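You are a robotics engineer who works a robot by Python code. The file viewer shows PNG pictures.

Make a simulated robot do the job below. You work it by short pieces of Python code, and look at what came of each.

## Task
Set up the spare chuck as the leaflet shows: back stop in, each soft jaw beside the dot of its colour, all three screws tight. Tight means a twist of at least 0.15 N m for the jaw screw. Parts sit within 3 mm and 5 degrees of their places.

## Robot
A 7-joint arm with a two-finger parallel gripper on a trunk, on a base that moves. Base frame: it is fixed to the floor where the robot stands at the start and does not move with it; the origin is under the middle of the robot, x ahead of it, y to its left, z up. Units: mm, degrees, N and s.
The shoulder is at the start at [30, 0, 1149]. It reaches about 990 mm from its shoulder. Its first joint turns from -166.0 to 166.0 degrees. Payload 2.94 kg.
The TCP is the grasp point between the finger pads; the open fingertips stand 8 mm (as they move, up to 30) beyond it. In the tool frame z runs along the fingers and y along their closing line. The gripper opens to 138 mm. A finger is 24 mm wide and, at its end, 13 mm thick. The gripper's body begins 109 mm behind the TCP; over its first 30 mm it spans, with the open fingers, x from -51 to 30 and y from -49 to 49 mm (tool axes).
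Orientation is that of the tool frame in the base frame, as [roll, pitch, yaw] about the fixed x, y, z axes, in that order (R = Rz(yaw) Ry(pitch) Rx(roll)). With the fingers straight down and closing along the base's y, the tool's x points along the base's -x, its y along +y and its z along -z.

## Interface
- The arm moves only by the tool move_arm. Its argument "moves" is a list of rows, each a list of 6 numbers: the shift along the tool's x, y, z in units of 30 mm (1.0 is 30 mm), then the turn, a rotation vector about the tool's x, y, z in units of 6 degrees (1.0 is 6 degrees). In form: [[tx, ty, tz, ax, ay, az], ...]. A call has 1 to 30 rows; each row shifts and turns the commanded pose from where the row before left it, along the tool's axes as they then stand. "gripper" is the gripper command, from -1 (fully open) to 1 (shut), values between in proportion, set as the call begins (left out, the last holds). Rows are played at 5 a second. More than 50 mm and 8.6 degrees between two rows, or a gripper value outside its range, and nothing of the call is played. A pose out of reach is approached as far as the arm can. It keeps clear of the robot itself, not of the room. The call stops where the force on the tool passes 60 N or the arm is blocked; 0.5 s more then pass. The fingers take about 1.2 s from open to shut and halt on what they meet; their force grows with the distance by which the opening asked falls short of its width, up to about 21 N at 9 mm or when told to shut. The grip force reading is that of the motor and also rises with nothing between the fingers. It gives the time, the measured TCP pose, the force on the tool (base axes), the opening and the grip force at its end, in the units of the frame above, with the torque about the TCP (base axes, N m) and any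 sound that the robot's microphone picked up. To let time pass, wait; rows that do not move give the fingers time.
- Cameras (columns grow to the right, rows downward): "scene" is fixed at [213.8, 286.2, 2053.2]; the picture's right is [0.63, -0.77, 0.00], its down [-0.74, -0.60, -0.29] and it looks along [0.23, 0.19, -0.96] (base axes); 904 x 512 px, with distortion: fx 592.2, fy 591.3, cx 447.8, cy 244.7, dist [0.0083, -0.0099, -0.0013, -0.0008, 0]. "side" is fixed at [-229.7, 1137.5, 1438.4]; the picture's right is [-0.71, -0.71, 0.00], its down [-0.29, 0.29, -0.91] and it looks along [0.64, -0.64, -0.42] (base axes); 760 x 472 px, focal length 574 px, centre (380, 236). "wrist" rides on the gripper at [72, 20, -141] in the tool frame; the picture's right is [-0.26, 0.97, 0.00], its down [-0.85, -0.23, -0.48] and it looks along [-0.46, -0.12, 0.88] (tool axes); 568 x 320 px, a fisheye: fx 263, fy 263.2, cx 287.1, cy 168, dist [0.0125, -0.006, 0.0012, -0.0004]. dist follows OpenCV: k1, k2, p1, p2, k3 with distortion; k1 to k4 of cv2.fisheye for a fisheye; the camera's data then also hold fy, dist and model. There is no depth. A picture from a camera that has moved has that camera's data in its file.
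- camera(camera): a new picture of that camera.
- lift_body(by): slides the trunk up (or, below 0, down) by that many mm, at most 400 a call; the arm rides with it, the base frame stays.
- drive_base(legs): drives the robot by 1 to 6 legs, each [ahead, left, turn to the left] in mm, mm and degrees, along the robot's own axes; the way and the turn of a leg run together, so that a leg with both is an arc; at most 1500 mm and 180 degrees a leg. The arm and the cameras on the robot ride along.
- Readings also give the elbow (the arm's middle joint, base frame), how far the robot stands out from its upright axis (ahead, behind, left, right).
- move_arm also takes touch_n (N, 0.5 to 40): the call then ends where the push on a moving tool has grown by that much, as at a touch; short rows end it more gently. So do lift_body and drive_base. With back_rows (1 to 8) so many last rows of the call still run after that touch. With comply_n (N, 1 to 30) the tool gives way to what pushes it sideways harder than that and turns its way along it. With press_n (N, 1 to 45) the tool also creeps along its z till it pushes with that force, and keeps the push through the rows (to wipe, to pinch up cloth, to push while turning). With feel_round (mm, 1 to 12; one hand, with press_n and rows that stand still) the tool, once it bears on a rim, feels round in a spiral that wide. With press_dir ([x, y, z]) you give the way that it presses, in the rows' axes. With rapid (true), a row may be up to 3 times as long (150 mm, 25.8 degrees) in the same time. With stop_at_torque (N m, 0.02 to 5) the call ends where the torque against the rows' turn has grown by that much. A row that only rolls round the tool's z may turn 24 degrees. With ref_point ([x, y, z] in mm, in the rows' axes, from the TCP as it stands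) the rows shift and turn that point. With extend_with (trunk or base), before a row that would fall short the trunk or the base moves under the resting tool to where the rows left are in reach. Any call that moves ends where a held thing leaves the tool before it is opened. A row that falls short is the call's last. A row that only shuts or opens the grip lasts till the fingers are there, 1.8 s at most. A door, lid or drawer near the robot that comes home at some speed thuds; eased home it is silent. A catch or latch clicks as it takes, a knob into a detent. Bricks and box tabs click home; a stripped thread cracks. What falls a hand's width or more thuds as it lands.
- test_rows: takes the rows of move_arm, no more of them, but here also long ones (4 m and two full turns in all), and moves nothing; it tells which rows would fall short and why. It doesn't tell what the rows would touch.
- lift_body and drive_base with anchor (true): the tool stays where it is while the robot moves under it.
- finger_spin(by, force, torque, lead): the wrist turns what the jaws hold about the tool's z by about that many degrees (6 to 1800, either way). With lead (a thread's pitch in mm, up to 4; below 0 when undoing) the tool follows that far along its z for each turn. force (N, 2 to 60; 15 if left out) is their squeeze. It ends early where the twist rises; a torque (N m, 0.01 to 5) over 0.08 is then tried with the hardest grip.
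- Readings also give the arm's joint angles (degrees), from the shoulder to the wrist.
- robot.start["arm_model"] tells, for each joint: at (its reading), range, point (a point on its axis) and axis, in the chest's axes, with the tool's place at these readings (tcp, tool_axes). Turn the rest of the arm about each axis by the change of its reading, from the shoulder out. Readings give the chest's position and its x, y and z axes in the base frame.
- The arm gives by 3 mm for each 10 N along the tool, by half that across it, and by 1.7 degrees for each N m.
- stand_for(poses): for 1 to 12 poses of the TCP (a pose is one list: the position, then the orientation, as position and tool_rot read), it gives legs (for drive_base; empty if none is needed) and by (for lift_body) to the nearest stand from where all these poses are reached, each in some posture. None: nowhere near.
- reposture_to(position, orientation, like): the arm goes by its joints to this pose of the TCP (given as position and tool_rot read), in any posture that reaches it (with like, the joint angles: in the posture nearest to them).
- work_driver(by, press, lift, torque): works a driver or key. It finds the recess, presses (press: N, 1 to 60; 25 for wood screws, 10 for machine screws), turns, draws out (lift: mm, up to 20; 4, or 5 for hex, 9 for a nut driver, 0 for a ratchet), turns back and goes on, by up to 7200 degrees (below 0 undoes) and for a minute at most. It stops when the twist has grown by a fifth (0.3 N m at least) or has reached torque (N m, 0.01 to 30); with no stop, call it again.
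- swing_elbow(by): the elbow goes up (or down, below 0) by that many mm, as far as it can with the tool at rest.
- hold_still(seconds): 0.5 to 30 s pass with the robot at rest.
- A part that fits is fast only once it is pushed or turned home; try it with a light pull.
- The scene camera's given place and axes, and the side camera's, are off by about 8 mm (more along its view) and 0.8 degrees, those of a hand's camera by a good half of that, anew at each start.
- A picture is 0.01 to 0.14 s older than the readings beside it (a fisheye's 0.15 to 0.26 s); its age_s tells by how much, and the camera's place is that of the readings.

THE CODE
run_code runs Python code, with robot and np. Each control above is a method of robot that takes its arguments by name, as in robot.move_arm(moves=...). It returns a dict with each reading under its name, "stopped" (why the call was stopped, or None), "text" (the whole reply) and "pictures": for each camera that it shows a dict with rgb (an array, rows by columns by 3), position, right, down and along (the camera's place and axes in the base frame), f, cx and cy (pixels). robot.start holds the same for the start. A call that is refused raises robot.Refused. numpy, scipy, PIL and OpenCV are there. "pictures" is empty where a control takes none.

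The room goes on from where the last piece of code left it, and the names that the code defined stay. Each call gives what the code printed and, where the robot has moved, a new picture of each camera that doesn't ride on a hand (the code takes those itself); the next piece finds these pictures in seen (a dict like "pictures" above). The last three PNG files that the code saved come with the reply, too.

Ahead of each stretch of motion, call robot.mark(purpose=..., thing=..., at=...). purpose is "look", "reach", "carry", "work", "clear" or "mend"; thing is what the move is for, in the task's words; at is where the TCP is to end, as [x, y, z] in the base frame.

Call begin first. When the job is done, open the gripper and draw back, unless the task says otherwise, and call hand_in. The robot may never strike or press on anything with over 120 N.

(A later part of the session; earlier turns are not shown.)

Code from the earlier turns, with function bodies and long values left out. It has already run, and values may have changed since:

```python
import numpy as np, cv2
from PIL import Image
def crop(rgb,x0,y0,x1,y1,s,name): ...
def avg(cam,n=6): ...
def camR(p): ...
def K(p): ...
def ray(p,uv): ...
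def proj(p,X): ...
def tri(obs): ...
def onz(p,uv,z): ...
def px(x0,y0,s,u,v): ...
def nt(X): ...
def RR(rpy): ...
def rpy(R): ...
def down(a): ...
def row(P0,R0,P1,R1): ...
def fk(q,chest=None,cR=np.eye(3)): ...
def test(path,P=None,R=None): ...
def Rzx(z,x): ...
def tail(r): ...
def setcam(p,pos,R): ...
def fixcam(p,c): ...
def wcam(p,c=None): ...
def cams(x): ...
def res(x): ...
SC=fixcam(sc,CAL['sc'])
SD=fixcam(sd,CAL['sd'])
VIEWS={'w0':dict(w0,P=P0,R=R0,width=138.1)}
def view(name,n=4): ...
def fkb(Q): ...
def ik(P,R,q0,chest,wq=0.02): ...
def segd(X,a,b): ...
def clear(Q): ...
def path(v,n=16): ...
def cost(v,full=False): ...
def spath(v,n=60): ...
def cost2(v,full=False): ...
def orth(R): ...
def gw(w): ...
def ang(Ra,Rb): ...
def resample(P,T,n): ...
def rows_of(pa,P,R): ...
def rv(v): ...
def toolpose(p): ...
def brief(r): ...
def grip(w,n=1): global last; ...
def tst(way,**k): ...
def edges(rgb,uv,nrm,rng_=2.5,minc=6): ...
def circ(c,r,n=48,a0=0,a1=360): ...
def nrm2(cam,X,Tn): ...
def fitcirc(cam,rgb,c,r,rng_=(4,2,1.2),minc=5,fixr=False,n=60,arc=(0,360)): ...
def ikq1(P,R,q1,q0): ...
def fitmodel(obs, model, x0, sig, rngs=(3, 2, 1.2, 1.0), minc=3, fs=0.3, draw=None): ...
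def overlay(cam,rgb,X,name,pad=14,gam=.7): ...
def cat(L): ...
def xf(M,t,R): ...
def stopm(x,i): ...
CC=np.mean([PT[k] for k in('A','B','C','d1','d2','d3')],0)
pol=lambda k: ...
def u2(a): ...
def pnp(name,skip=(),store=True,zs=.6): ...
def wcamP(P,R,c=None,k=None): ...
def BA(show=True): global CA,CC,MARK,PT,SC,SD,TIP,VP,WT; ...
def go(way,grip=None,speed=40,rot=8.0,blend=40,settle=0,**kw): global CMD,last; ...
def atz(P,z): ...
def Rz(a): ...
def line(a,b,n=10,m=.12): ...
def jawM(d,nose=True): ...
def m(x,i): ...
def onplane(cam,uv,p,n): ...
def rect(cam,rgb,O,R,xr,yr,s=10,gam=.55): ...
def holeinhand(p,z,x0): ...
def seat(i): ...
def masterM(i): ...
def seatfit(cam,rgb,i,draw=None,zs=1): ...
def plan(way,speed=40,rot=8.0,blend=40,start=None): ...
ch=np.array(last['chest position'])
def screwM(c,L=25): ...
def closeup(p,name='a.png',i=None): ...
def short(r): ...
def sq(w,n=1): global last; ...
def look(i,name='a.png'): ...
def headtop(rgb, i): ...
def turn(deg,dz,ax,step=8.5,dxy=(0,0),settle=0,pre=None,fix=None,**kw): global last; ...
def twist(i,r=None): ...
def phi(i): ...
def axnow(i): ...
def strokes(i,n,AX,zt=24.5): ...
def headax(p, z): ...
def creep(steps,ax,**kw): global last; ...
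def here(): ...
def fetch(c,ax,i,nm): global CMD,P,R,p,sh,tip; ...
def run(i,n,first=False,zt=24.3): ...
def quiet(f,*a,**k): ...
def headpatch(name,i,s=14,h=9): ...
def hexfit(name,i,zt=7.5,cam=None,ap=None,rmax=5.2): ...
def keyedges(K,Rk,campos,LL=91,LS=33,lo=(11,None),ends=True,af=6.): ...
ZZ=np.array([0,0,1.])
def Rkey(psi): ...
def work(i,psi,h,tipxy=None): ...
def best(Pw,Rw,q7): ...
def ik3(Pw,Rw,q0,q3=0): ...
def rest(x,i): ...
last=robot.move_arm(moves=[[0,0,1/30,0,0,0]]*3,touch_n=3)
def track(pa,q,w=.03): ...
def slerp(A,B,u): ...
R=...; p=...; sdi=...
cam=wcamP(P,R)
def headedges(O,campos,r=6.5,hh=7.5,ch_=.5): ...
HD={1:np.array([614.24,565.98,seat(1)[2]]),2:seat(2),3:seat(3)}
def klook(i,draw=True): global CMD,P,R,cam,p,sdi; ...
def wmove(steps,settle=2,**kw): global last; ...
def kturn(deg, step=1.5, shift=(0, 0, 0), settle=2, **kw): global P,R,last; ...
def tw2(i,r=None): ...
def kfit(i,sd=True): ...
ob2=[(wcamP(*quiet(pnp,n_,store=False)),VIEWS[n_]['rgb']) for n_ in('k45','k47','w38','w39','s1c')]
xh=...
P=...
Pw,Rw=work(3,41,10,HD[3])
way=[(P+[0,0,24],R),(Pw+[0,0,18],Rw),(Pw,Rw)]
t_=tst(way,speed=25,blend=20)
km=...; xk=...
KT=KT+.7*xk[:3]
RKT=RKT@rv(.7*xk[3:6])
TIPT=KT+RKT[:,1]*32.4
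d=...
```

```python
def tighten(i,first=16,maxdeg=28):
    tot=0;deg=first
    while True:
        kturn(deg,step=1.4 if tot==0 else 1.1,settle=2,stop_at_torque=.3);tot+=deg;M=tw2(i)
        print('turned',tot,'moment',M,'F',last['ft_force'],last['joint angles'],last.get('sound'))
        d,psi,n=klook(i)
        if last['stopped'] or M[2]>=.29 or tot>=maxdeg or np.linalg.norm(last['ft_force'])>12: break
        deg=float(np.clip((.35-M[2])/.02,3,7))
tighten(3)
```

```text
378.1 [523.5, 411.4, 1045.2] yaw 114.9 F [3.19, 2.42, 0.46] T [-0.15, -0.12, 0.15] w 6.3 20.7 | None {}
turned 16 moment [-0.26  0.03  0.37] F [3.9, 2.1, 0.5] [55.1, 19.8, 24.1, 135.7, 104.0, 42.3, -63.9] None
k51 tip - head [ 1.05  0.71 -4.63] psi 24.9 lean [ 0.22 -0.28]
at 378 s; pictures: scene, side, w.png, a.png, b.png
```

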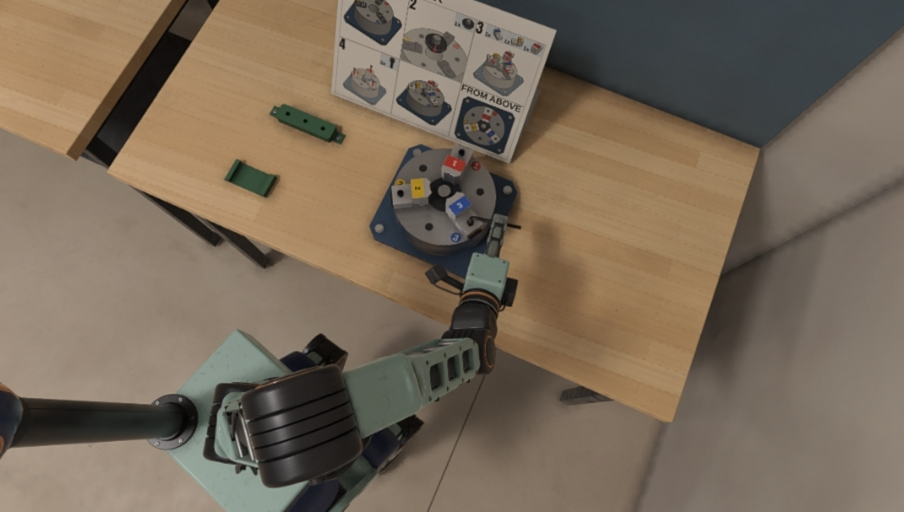

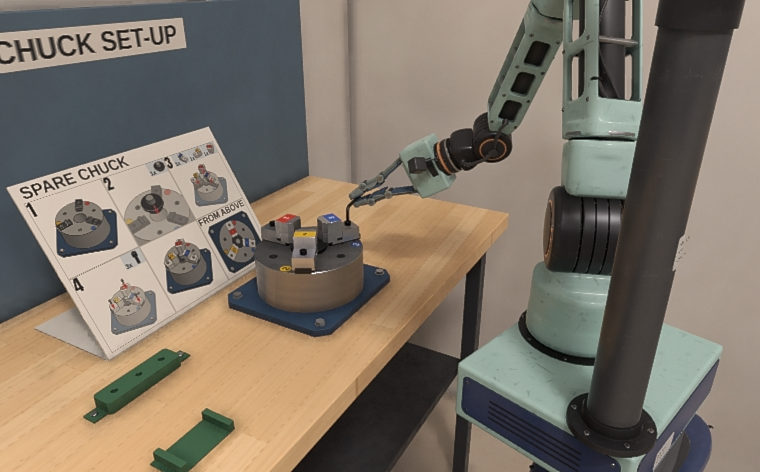

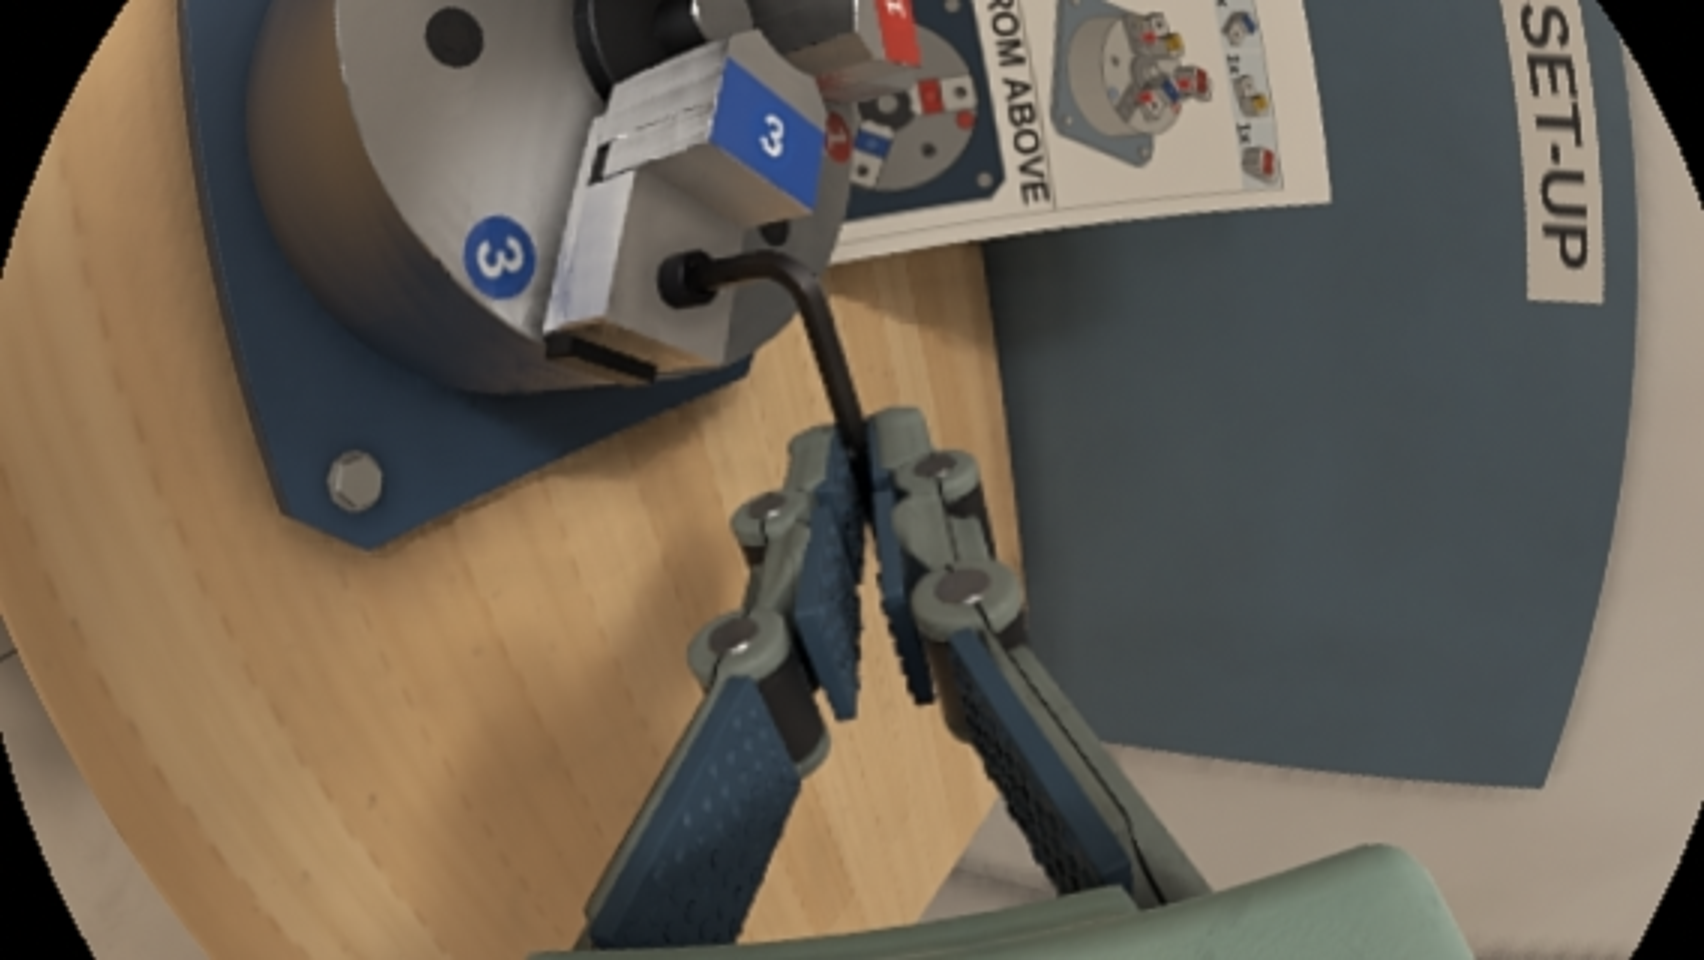

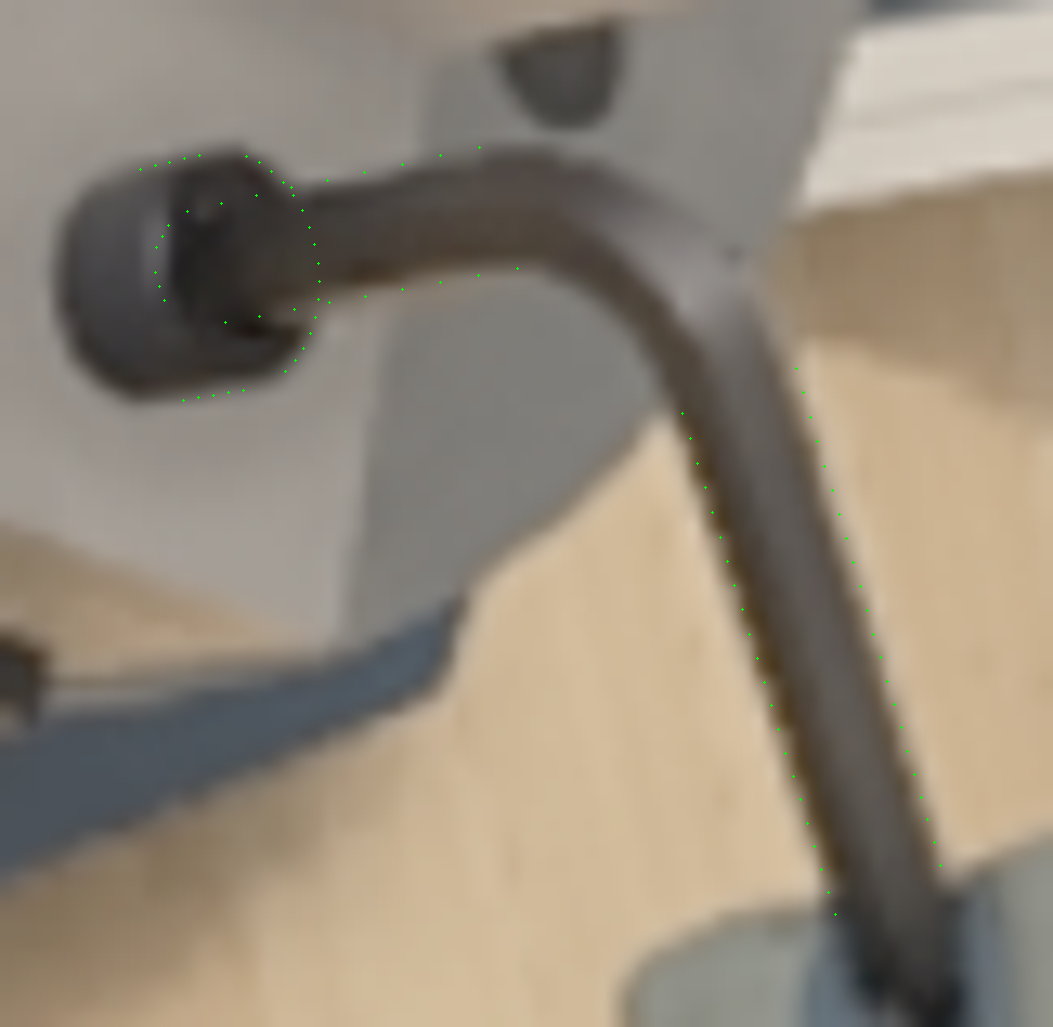

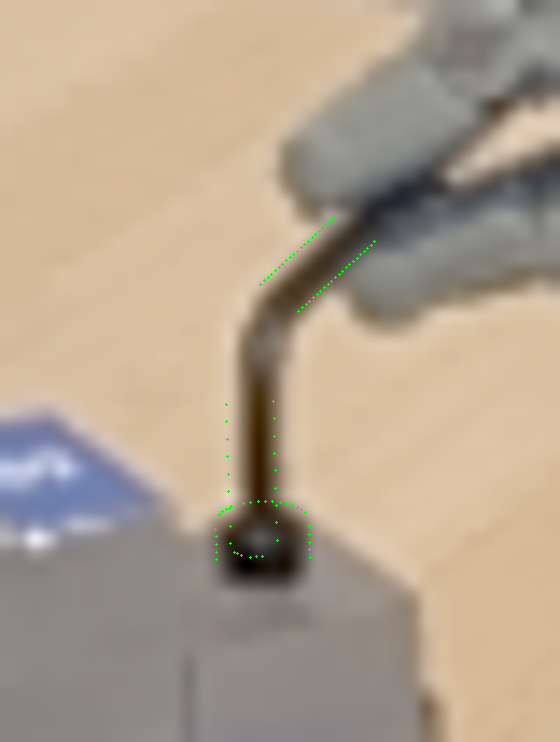

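```python
ob2=[(wcamP(*quiet(pnp,n_,store=False)),VIEWS[n_]['rgb']) for n_ in('y_open',)]+[(SD,sdi)]
xh=fitmodel(ob2,lambda x,i:headedges(x[:3],np.array(ob2[i][0]['position']),x[3]),np.r_[seat(2)+[0,0,7.5],6.32],[1,1,.2,.1],rngs=(2,1.5,1.2));print(seat(2))
HD[2]=atz(xh[:3],seat(2)[2])
robot.mark(purpose='clear',thing='jaw screw',at=[float(v) for v in P+[0,0,12]])
kturn(-3.8,step=1.9,settle=0);print(tw2(3))
if np.linalg.norm(last['ft_force'])<5:
    wmove([[0,0,1.5],[0,0,2.5],[0,0,4]],settle=0,touch_n=7);P=P+[0,0,8]
CMD=[P,R];Pw,Rw=work(2,-37,11,HD[2])
Rm=Rzx(u2(-3)*np.cos(np.radians(72))-ZZ*np.sin(np.radians(72)),u2(87))
way=[(P+[0,0,26],R),(np.array([500,490,1095.]),Rm),(Pw+[0,0,20],Rw),(Pw,Rw)]
track(plan(way,speed=25,rot=7,blend=45),np.array(last['joint angles']))
print(tst(way,speed=25,rot=7,blend=45))
```

```text
fit [ 476.71  600.69 1007.28    6.19] sg [0.07 0.1  0.14 0.05] n 52 med 0.13 inl 1.0
[ 476.78  601.04 1000.11]
379.0 [527.1, 410.6, 1044.6] yaw 118.2 F [0.8, 0.4, 0.2] T [0.05, 0.02, -0.06] w 6.3 19.7 | None {}
[ 0.02  0.05 -0.01]
379.9 [525.7, 410.9, 1054.0] yaw 118.3 F [0.7, 0.0, 0.1] T [0.0, 0.03, 0.02] w 6.3 19.8 | None {}
[ 53.  18.  21. 132.  94.  45. -55.] 131 tcp [ 617.  256. 1065.] z [ 0.76  0.41 -0.5 ] low 1023.0 r 81.0 cam [ 479.  327. 1161.]
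[ 50.  12.  19. 133.  92.  41. -45.] 96 tcp [ 617.  263. 1080.] z [ 0.75  0.37 -0.55] low 1038.0 r 74.0 cam [ 489.  340. 1185.]
[ 44.   8.  18. 133.  87.  34. -33.] 68 tcp [ 616.  274. 1083.] z [ 0.71  0.31 -0.63] low 1040.0 r 64.0 cam [ 505.  358. 1199.]
[ 39.   4.  17. 132.  78.  28. -15.] 46 tcp [ 616.  285. 1085.] z [ 0.67  0.25 -0.7 ] low 1042.0 r 54.0 cam [ 522.  376. 1212.]
[ 33.   2.  16. 131.  60.  24.   9.] 33 tcp [ 615.  296. 1087.] z [ 0.62  0.19 -0.77] low 1044.0 r 46.0 cam [ 541.  392. 1223.]
[ 27.   1.  15. 128.  36.  23.  39.] 26 tcp [ 614.  306. 1089.] z [ 0.55  0.13 -0.83] low 1046.0 r 38.0 cam [ 561.  406. 1231.]
[ 21.   2.  14. 124.  16.  27.  65.] 27 tcp [ 614.  317. 1091.] z [ 0.48  0.07 -0.88] low 1048.0 r 31.0 cam [ 582.  419. 1238.]
[ 16.   3.  13. 121.   3.  32.  86.] 31 tcp [ 612.  330. 1093.] z [ 0.4   0.02 -0.91] low 1050.0 r 27.0 cam [ 602.  434. 1242.]
[ 10.   1.  14. 122.  -9.  33. 106.] 22 tcp [ 608.  348. 1093.] z [ 0.4  -0.06 -0.92] low 1048.0 r 30.0 cam [ 611.  457. 1239.]
[  7.  -1.  15. 127. -23.  30. 126.] 7 tcp [ 602.  362. 1091.] z [ 0.46 -0.13 -0.88] low 1044.0 r 36.0 cam [ 606.  478. 1231.]
[  4.  -3.  18. 132. -40.  28. 151.] -4 tcp [ 596.  374. 1090.] z [ 0.52 -0.19 -0.83] low 1041.0 r 43.0 cam [ 598.  498. 1223.]
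[ -0.  -3.  20. 136. -58.  30. 177.] -7 tcp [ 590.  386. 1088.] z [ 0.58 -0.26 -0.77] low 1039.0 r 49.0 cam [ 591.  517. 1214.]
[ -6.  -2.  22. 139. -71.  37. 198.] -3 tcp [ 584.  398. 1086.] z [ 0.62 -0.33 -0.71] low 1038.0 r 54.0 cam [ 586.  536. 1205.]
[-13.   1.  22. 140. -78.  46. 214.] 8 tcp [ 579.  410. 1084.] z [ 0.66 -0.39 -0.64] low 1037.0 r 61.0 cam [ 581.  554. 1195.]
[-20.   6.  22. 140. -81.  56. 226.] 26 tcp [ 573.  422. 1082.] z [ 0.68 -0.46 -0.57] low 1037.0 r 70.0 cam [ 578.  572. 1185.]
[-26.  11.  21. 140. -82.  65. 237.] 53 tcp [ 568.  433. 1073.] z [ 0.69 -0.52 -0.5 ] low 1030.0 r 79.0 cam [ 576.  587. 1169.]
[-29.  13.  18. 140. -83.  64. 240.] 63 tcp [ 568.  433. 1060.] z [ 0.69 -0.52 -0.5 ] low 1018.0 r 79.0 cam [ 576.  587. 1157.]
every row is in reach
at 380 s; pictures: scene, side
```

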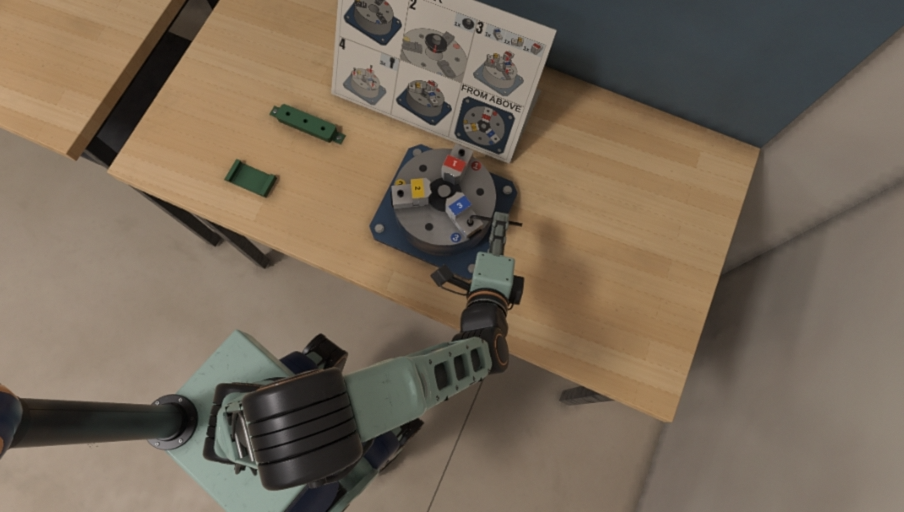

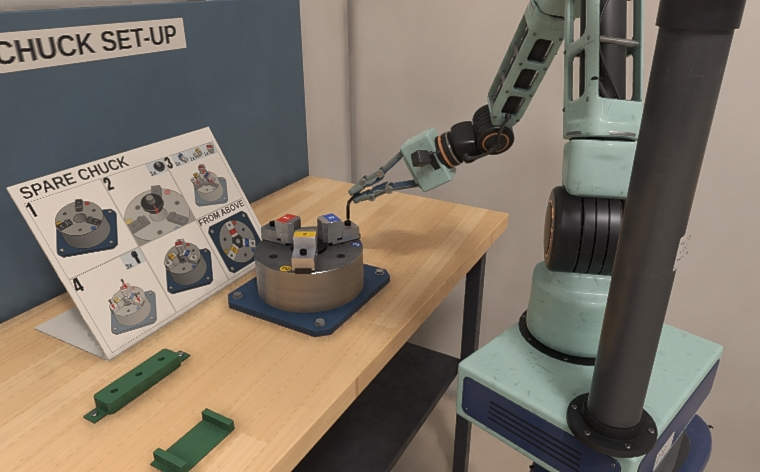

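```python
q0=np.array(last['joint angles']);qa,e=ik3(P+[0,0,26],R,q0,q0[2])
qy,e=ik3(Pw+[0,0,20],Rw,[-40,12,10,138,97,-60,62],10);print(qa.round(),qy.round(),e)
qm=(qa+qy)/2;qm[1]=11.5;qm[3]=120;qm[5]=-3
def showq(Q):
    c,Pq,Tq=clear(Q);Pq=Pq+ch
    for k in range(len(Q)):
        pts=Pq[k]+np.array([KT,TIPT,KT+RKT[:,0]*91,[0,-15,28],[0,15,28]])@Tq[k].T
        print(Q[k].round(),round(c[k]),nt(Pq[k]).round(),Tq[k][:,2],'x',Tq[k][:,0],'low',pts[:,2].min().round(),'r',np.linalg.norm((pts-CC)[:,:2],axis=1).min().round())
    return Pq,Tq
u=np.linspace(0,1,13)[:,None];Q=qa*(1-u)*(1-2*u)+qm*4*u*(1-u)+qy*u*(2*u-1)
Pq,Tq=showq(Q)
way=[(Pq[k],Tq[k]) for k in range(13)]+[(Pw,Rw)]
pa=plan(way,speed=25,rot=7,blend=10);r_=test(pa+[work(2,a,-4,HD[2]) for a in(-37,-45,-53,-61,-69)],P,R);print({k:v for k,v in r_.items() if k!='pictures'})
track(pa,q0)
```

```text
[ 56.  16.  24. 132.  92.  45. -52.] [-36.  10.  10. 140. 100. -63.  55.] 3.1490142619569984e-13
[ 56.  16.  24. 132.  92.  45. -52.] 119 [ 617.  256. 1079.] [ 0.76  0.41 -0.5 ] x [-0.48  0.88 -0.01] low 1037.0 r 81.0
[ 48.  15.  23. 128.  93.  38. -43.] 113 [ 654.  259. 1089.] [ 0.76  0.37 -0.54] x [-0.43  0.9   0.01] low 1047.0 r 68.0
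[ 41.  14.  21. 124.  93.  30. -34.] 108 [ 687.  270. 1100.] [ 0.76  0.32 -0.57] x [-0.37  0.93  0.03] low 1058.0 r 65.0
[ 33.  14.  20. 122.  94.  22. -25.] 101 [ 715.  288. 1108.] [ 0.76  0.26 -0.6 ] x [-0.29  0.95  0.05] low 1068.0 r 74.0
[ 25.  13.  19. 120.  95.  14. -16.] 95 [ 735.  311. 1114.] [ 0.76  0.21 -0.62] x [-0.2   0.98  0.08] low 1074.0 r 89.0
[ 18.  12.  18. 120.  95.   6.  -7.] 88 [ 746.  337. 1115.] [ 0.75  0.14 -0.64] x [-0.1   0.99  0.1 ] low 1077.0 r 104.0
[ 10.  12.  17. 120.  96.  -3.   1.] 81 [ 748.  365. 1112.] [ 0.75  0.07 -0.66] x [0.01 0.99 0.12] low 1074.0 r 99.0
[  2.  11.  16. 121.  97. -12.  10.] 74 [ 739.  391. 1105.] [ 0.73 -0.01 -0.68] x [0.12 0.98 0.13] low 1068.0 r 82.0
[ -6.  11.  15. 123.  97. -22.  19.] 67 [ 720.  413. 1095.] [ 0.72 -0.09 -0.69] x [0.24 0.96 0.12] low 1057.0 r 54.0
[-13.  10.  13. 126.  98. -31.  28.] 60 [ 692.  430. 1085.] [ 0.7  -0.19 -0.68] x [0.35 0.93 0.1 ] low 1046.0 r 23.0
[-21.  10.  12. 130.  99. -41.  37.] 53 [ 656.  439. 1077.] [ 0.69 -0.3  -0.66] x [0.45 0.89 0.06] low 1036.0 r 29.0
[-29.  10.  11. 134.  99. -52.  46.] 45 [ 613.  440. 1074.] [ 0.69 -0.42 -0.6 ] x [0.54 0.84 0.03] low 1032.0 r 45.0
[-36.  10.  10. 140. 100. -63.  55.] 38 [ 568.  433. 1080.] [ 0.69 -0.52 -0.5 ] x [ 0.6  0.8 -0. ] low 1039.0 r 79.0
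{'stopped': None, 'text': 'every row is in reach', 'every row is in reach': ''}
[ 53.  18.  21. 132.  94.  45. -55.] 131 tcp [ 617.  256. 1065.] z [ 0.76  0.41 -0.5 ] low 1022.0 r 81.0 cam [ 479.  327. 1161.]
[ 50.  15.  19. 130.  93.  44. -49.] 115 tcp [ 629.  257. 1082.] z [ 0.76  0.4  -0.51] low 1040.0 r 74.0 cam [ 494.  330. 1180.]
[ 45.  15.  18. 128.  93.  39. -43.] 111 tcp [ 652.  259. 1089.] z [ 0.76  0.37 -0.54] low 1046.0 r 67.0 cam [ 523.  336. 1191.]
[ 40.  14.  18. 126.  94.  34. -38.] 107 tcp [ 674.  265. 1095.] z [ 0.76  0.34 -0.56] low 1053.0 r 64.0 cam [ 552.  347. 1202.]
[ 35.  14.  17. 124.  94.  29. -32.] 104 tcp [ 695.  275. 1102.] z [ 0.76  0.3  -0.58] low 1060.0 r 66.0 cam [ 579.  362. 1213.]
[ 30.  13.  17. 122.  95.  23. -25.] 99 tcp [ 714.  288. 1108.] z [ 0.76  0.26 -0.6 ] low 1067.0 r 73.0 cam [ 606.  380. 1223.]
[ 24.  13.  16. 121.  95.  17. -19.] 95 tcp [ 730.  306. 1112.] z [ 0.76  0.22 -0.62] low 1072.0 r 84.0 cam [ 631.  402. 1231.]
[ 19.  12.  16. 120.  96.  10. -12.] 89 tcp [ 741.  326. 1115.] z [ 0.76  0.17 -0.63] low 1075.0 r 96.0 cam [ 653.  427. 1238.]
[ 13.  12.  16. 120. 100.   2.  -8.] 84 tcp [ 747.  349. 1114.] z [ 0.75  0.11 -0.65] low 1075.0 r 102.0 cam [ 670.  455. 1241.]
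[  6.  11.  14. 120.  95.  -5.   5.] 77 tcp [ 745.  373. 1110.] z [ 0.74  0.05 -0.67] low 1072.0 r 95.0 cam [ 681.  482. 1241.]
[ -0.  11.  14. 122.  96. -13.  12.] 72 tcp [ 736.  394. 1104.] z [ 0.73 -0.02 -0.68] low 1065.0 r 77.0 cam [ 685.  508. 1236.]
[ -5.  10.  14. 123.  97. -21.  19.] 67 tcp [ 721.  411. 1096.] z [ 0.72 -0.09 -0.69] low 1057.0 r 55.0 cam [ 683.  529. 1229.]
[-10.  10.  14. 125.  97. -28.  25.] 62 tcp [ 702.  424. 1089.] z [ 0.71 -0.16 -0.69] low 1049.0 r 33.0 cam [ 675.  547. 1220.]
[-15.  10.  14. 127.  98. -34.  31.] 57 tcp [ 681.  432. 1082.] z [ 0.7  -0.23 -0.68] low 1042.0 r 16.0 cam [ 663.  560. 1211.]
[-20.  10.  13. 129.  98. -41.  36.] 53 tcp [ 658.  438. 1077.] z [ 0.69 -0.3  -0.66] low 1036.0 r 26.0 cam [ 648.  571. 1201.]
[-24.  10.  13. 132.  98. -47.  42.] 49 tcp [ 635.  439. 1075.] z [ 0.69 -0.36 -0.63] low 1033.0 r 37.0 cam [ 631.  578. 1193.]
[-28.  10.  12. 135.  99. -53.  46.] 45 tcp [ 611.  439. 1075.] z [ 0.69 -0.42 -0.59] low 1032.0 r 46.0 cam [ 612.  583. 1186.]
[-32.   9.  12. 137.  99. -58.  51.] 41 tcp [ 587.  436. 1078.] z [ 0.69 -0.48 -0.54] low 1035.0 r 62.0 cam [ 592.  586. 1181.]
[-35.  11.  11. 140.  99. -63.  57.] 46 tcp [ 568.  433. 1072.] z [ 0.69 -0.52 -0.5 ] low 1030.0 r 79.0 cam [ 576.  587. 1169.]
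[-36.  13.  10. 140.  97. -62.  59.] 56 tcp [ 568.  433. 1060.] z [ 0.69 -0.52 -0.5 ] low 1018.0 r 79.0 cam [ 576.  587. 1157.]
at 380 s; pictures: scene, side
```

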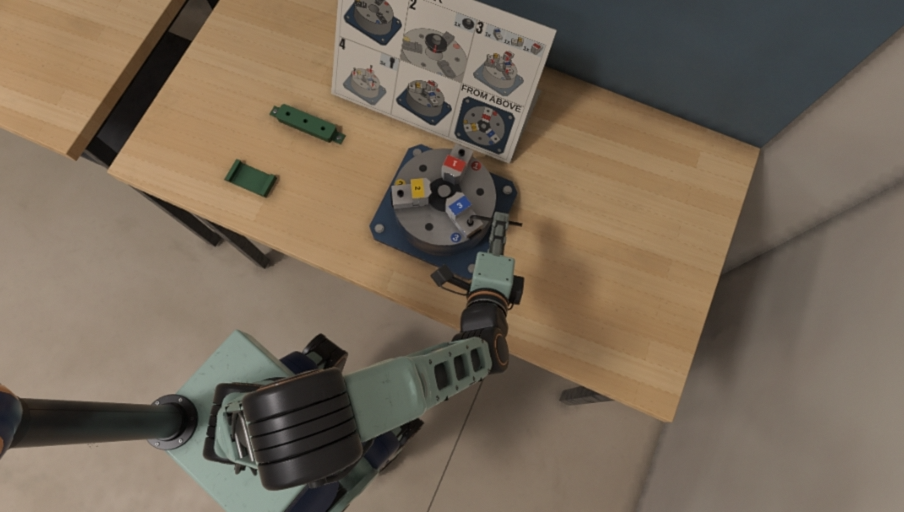

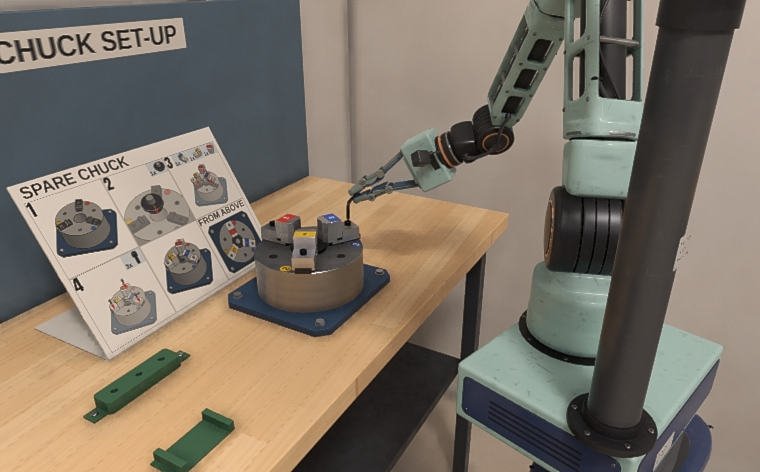

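```python
qy,e=ik3(Pw+[0,0,32],Rw,qy,8)
qm=(qa+qy)/2;qm[1]=8.5;qm[3]=122.5;qm[5]=-3
Q=qa*(1-u)*(1-2*u)+qm*4*u*(1-u)+qy*u*(2*u-1)
Pq,Tq=showq(Q)
way=[(Pq[k],Tq[k]) for k in range(13)]+[(Pw,Rw)]
low=min((Pq[k]+Tq[k]@TIPT)[2] for k in range(1,13));t_=tst(way,speed=25,rot=7,blend=12);print(low,t_)
if low>1040 and 'every row' in t_:
    robot.mark(purpose='carry',thing='hex key',at=[float(v) for v in Pw-[0,0,15]])
    go(way,speed=25,rot=7,blend=12,settle=3)
    d,psi,n=klook(2)
    _=hexfit(n,2,zt=7.5);Image.fromarray(np.clip(headpatch(n,2,s=30)*5,0,255).astype(np.uint8)).save('b.png')
```

```text
[ 56.  16.  24. 132.  92.  45. -52.] 119 [ 617.  256. 1079.] [ 0.76  0.41 -0.5 ] x [-0.48  0.88 -0.01] low 1037.0 r 81.0
[ 48.  15.  22. 128.  93.  38. -43.] 108 [ 651.  262. 1089.] [ 0.76  0.37 -0.54] x [-0.43  0.9   0.  ] low 1047.0 r 65.0
[ 40.  13.  21. 126.  94.  30. -35.] 98 [ 680.  275. 1100.] [ 0.75  0.31 -0.58] x [-0.37  0.93  0.02] low 1058.0 r 58.0
[ 32.  12.  20. 124.  94.  22. -26.] 89 [ 705.  294. 1110.] [ 0.76  0.26 -0.6 ] x [-0.3   0.95  0.03] low 1068.0 r 63.0
[ 25.  10.  18. 123.  95.  14. -17.] 80 [ 722.  316. 1117.] [ 0.76  0.2  -0.62] x [-0.21  0.98  0.06] low 1076.0 r 75.0
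[ 17.   9.  17. 122.  96.   6.  -9.] 71 [ 732.  341. 1121.] [ 0.76  0.13 -0.64] x [-0.11  0.99  0.08] low 1081.0 r 90.0
[  9.   8.  16. 122.  97.  -3.   0.] 63 [ 733.  367. 1120.] [ 0.75  0.06 -0.66] x [-0.    1.    0.09] low 1081.0 r 84.0
[  1.   8.  15. 123.  98. -12.   9.] 55 [ 724.  391. 1115.] [ 0.74 -0.01 -0.67] x [0.11 0.99 0.1 ] low 1076.0 r 69.0
[ -7.   7.  13. 125.  98. -22.  17.] 49 [ 707.  411. 1107.] [ 0.73 -0.1  -0.68] x [0.23 0.97 0.1 ] low 1068.0 r 41.0
[-15.   7.  12. 128.  99. -31.  26.] 43 [ 681.  427. 1098.] [ 0.71 -0.2  -0.67] x [0.34 0.94 0.08] low 1058.0 r 12.0
[-22.   7.  11. 131. 100. -41.  35.] 37 [ 648.  436. 1090.] [ 0.7  -0.31 -0.65] x [0.44 0.89 0.06] low 1049.0 r 32.0
[-30.   7.   9. 135. 101. -52.  43.] 32 [ 610.  438. 1087.] [ 0.69 -0.42 -0.59] x [0.53 0.85 0.03] low 1045.0 r 45.0
[-38.   8.   8. 139. 101. -63.  52.] 28 [ 568.  433. 1092.] [ 0.69 -0.52 -0.5 ] x [ 0.6  0.8 -0. ] low 1051.0 r 79.0
1045.4285631719185 every row is in reach
{'stopped': None, 'time_s': 384.5, 'position': [432.8, 567.7, 1061.6], 'tool_rot': [120.3, -0.1, 52.9], 'ft_force': [-0.5, -0.5, -0.4], 'ft_torque': [0.01, 0.0, 0.02], 'gripper_width': 6.3, 'finger_force': 20.1, 'joint angles': [-13.5, 14.8, 34.5, 139.9, 96.0, -68.0, 59.2]} {'mean force': [0.05, -0.34, -0.5], "joints allow a turn about the tool's z of": [110.0, -230.0]}
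rows 22 err [ 1.09 -1.18  1.19] 0.49
k52 tip - head [ 0.14  0.37 11.82] psi -37.2 lean [-0.29  0.43]
k52 2 flat normal 52.3 cost 200 208 fit [ 0.02 -0.06  3.04 17.6   1.11  0.57]
at 385 s; pictures: scene, side, w.png, a.png, b.png
```

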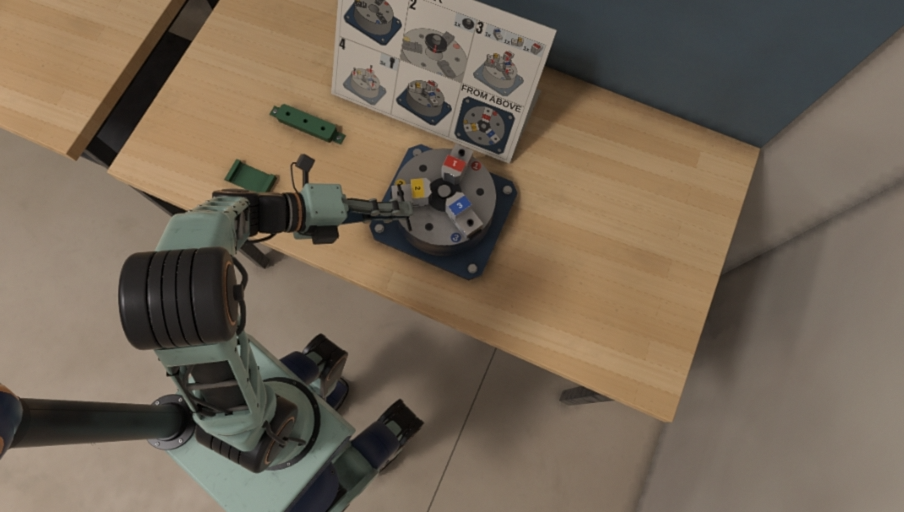

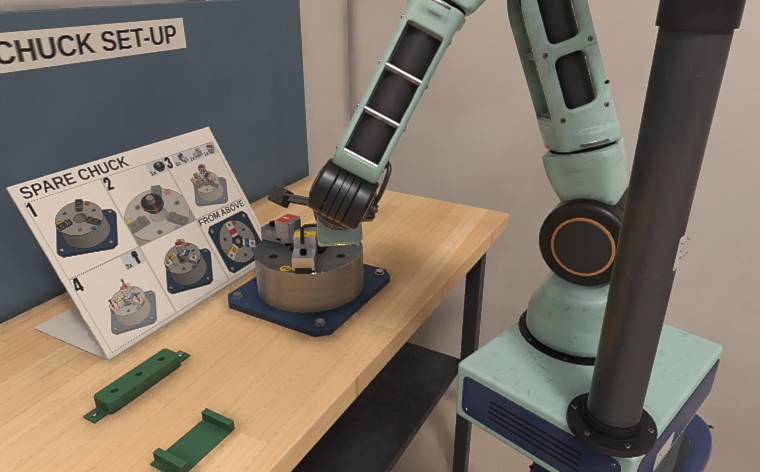

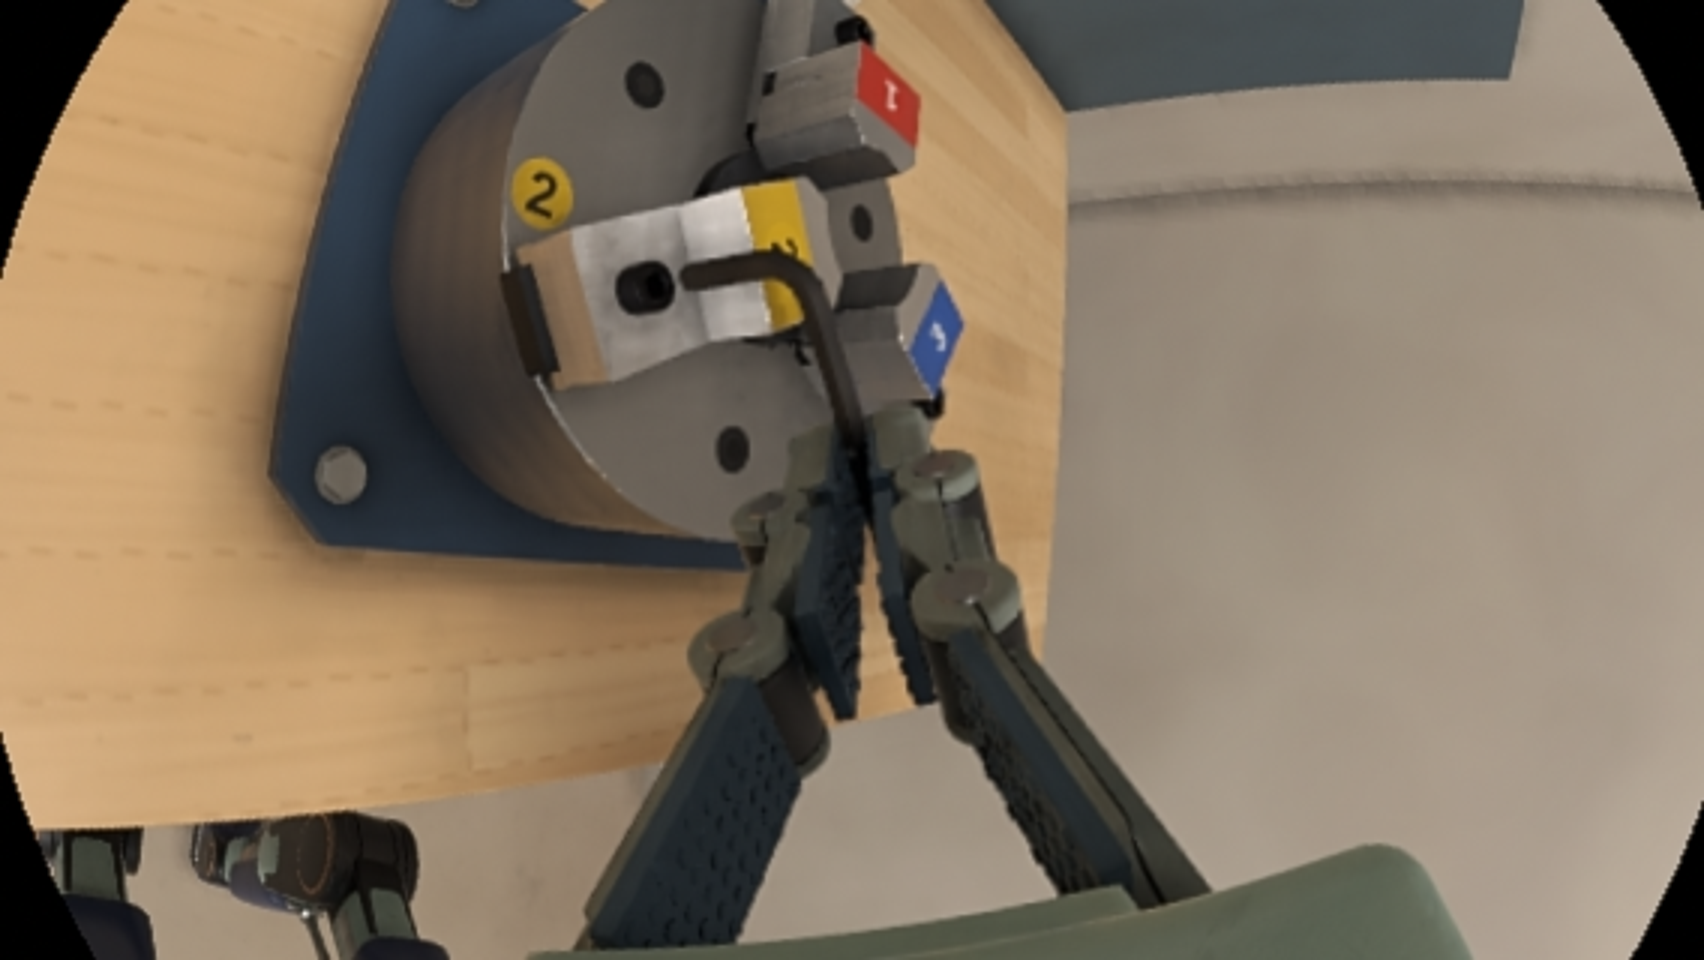

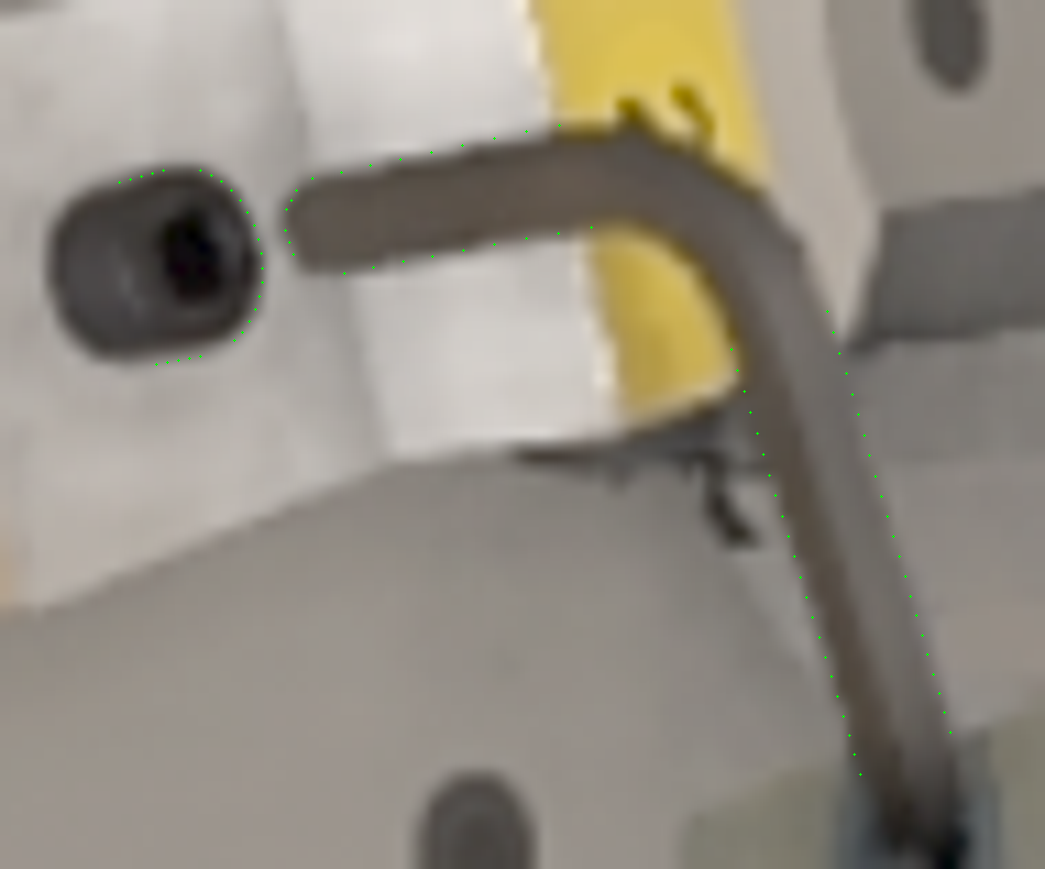

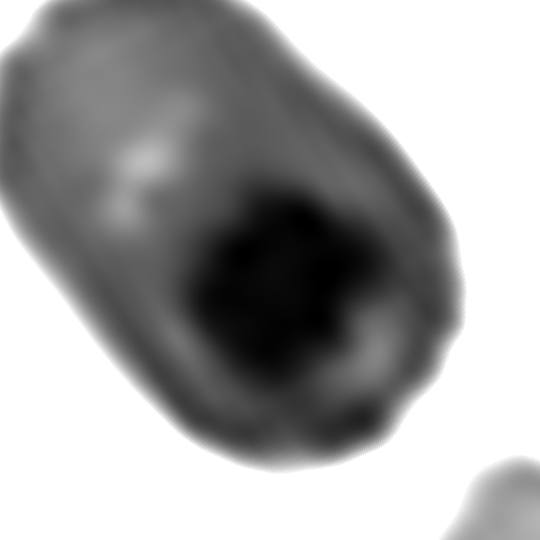

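```python
CMD=[P,R]
way=[work(2,a,h,HD[2]) for a,h in((-46,10.5),(-55,9.5),(-64,8.5),(-72.5,7.5))]
t_=test(plan(way,speed=10,rot=6,blend=5)+[work(2,a,-4,HD[2]) for a in(-73,-81,-89,-97,-104)],P,R)['text'];print(t_)
if 'every row' in t_:
    go(way,speed=10,rot=6,blend=5,settle=3)
    d,psi,n=klook(2)
    _=hexfit(n,2,zt=7.5)
    sci=avg('scene',10)['rgb'];obs=[(cam,p['rgb']),(SD,sdi),(SC,sci)]
    xk=fitmodel(obs,km,np.zeros(6),[.5,.3,1.5,2,1.5,1.5],rngs=(2.5,2,1.5,1.2))
    ob2=[(wcamP(*quiet(pnp,n_,store=False)),VIEWS[n_]['rgb']) for n_ in('y_open','k52',n)]+[(SD,sdi)]
    xh=fitmodel(ob2,lambda x,i:headedges(x[:3],np.array(ob2[i][0]['position']),x[3]),np.r_[seat(2)+[0,0,7.5],6.32],[1,1,.2,.1],rngs=(2,1.5,1.2));print(HD[2])
    Rk=R@RKT@rv(xk[3:6]);print('tip-head',P+R@(KT+xk[:3])+Rk[:,1]*32.4-xh[:3],'lean',np.degrees(Rk[:2,1]))
    X=lambda j:np.vstack([km(xk,j)[0],headedges(xh[:3],np.array(obs[j][0]['position']),6.32)[0]])
    for j,nm in enumerate('ab'): overlay(*obs[j],X(j),nm+'.png',14,.6)
    Image.fromarray(np.clip(headpatch(n,2,s=30)*5,0,255).astype(np.uint8)).save('c.png')
```

```text
every row is in reach
{'stopped': None, 'time_s': 386.6, 'position': [423.3, 601.1, 1056.1], 'tool_rot': [119.8, 0.0, 17.5], 'ft_force': [-0.2, 0.7, -0.8], 'ft_torque': [-0.05, 0.03, -0.02], 'gripper_width': 6.3, 'finger_force': 20.0, 'joint angles': [-22.0, 34.2, 30.5, 110.1, 120.5, -94.4, 63.9]} {'mean force': [0.07, 0.34, -0.07], "joints allow a turn about the tool's z of": [110.0, -240.0]}
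rows 10 err [ 1.7   0.18 -0.81] 0.15
k53 tip - head [0.79 0.08 7.2 ] psi -72.6 lean [-0.02 -0.01]
k53 2 flat normal 53.9 cost 221 229 fit [ 0.41 -0.22  3.1  16.52  0.81  0.41]
fit [-0.02 -0.09 -0.46 -1.29 -0.92  0.28] sg [0.11 0.09 0.21 0.39 0.42 0.29] n 171 med 0.21 inl 0.84
fit [ 476.94  600.85 1007.6     6.31] sg [0.04 0.07 0.11 0.04] n 99 med 0.14 inl 0.88
[ 476.71  600.69 1000.11]
tip-head [0.34 1.08 7.36] lean [-0.15  1.3 ]
a.png origin 201 69 scale 11
b.png origin 284 213 scale 14
at 387 s; pictures: scene, side, a.png, b.png, c.png
```

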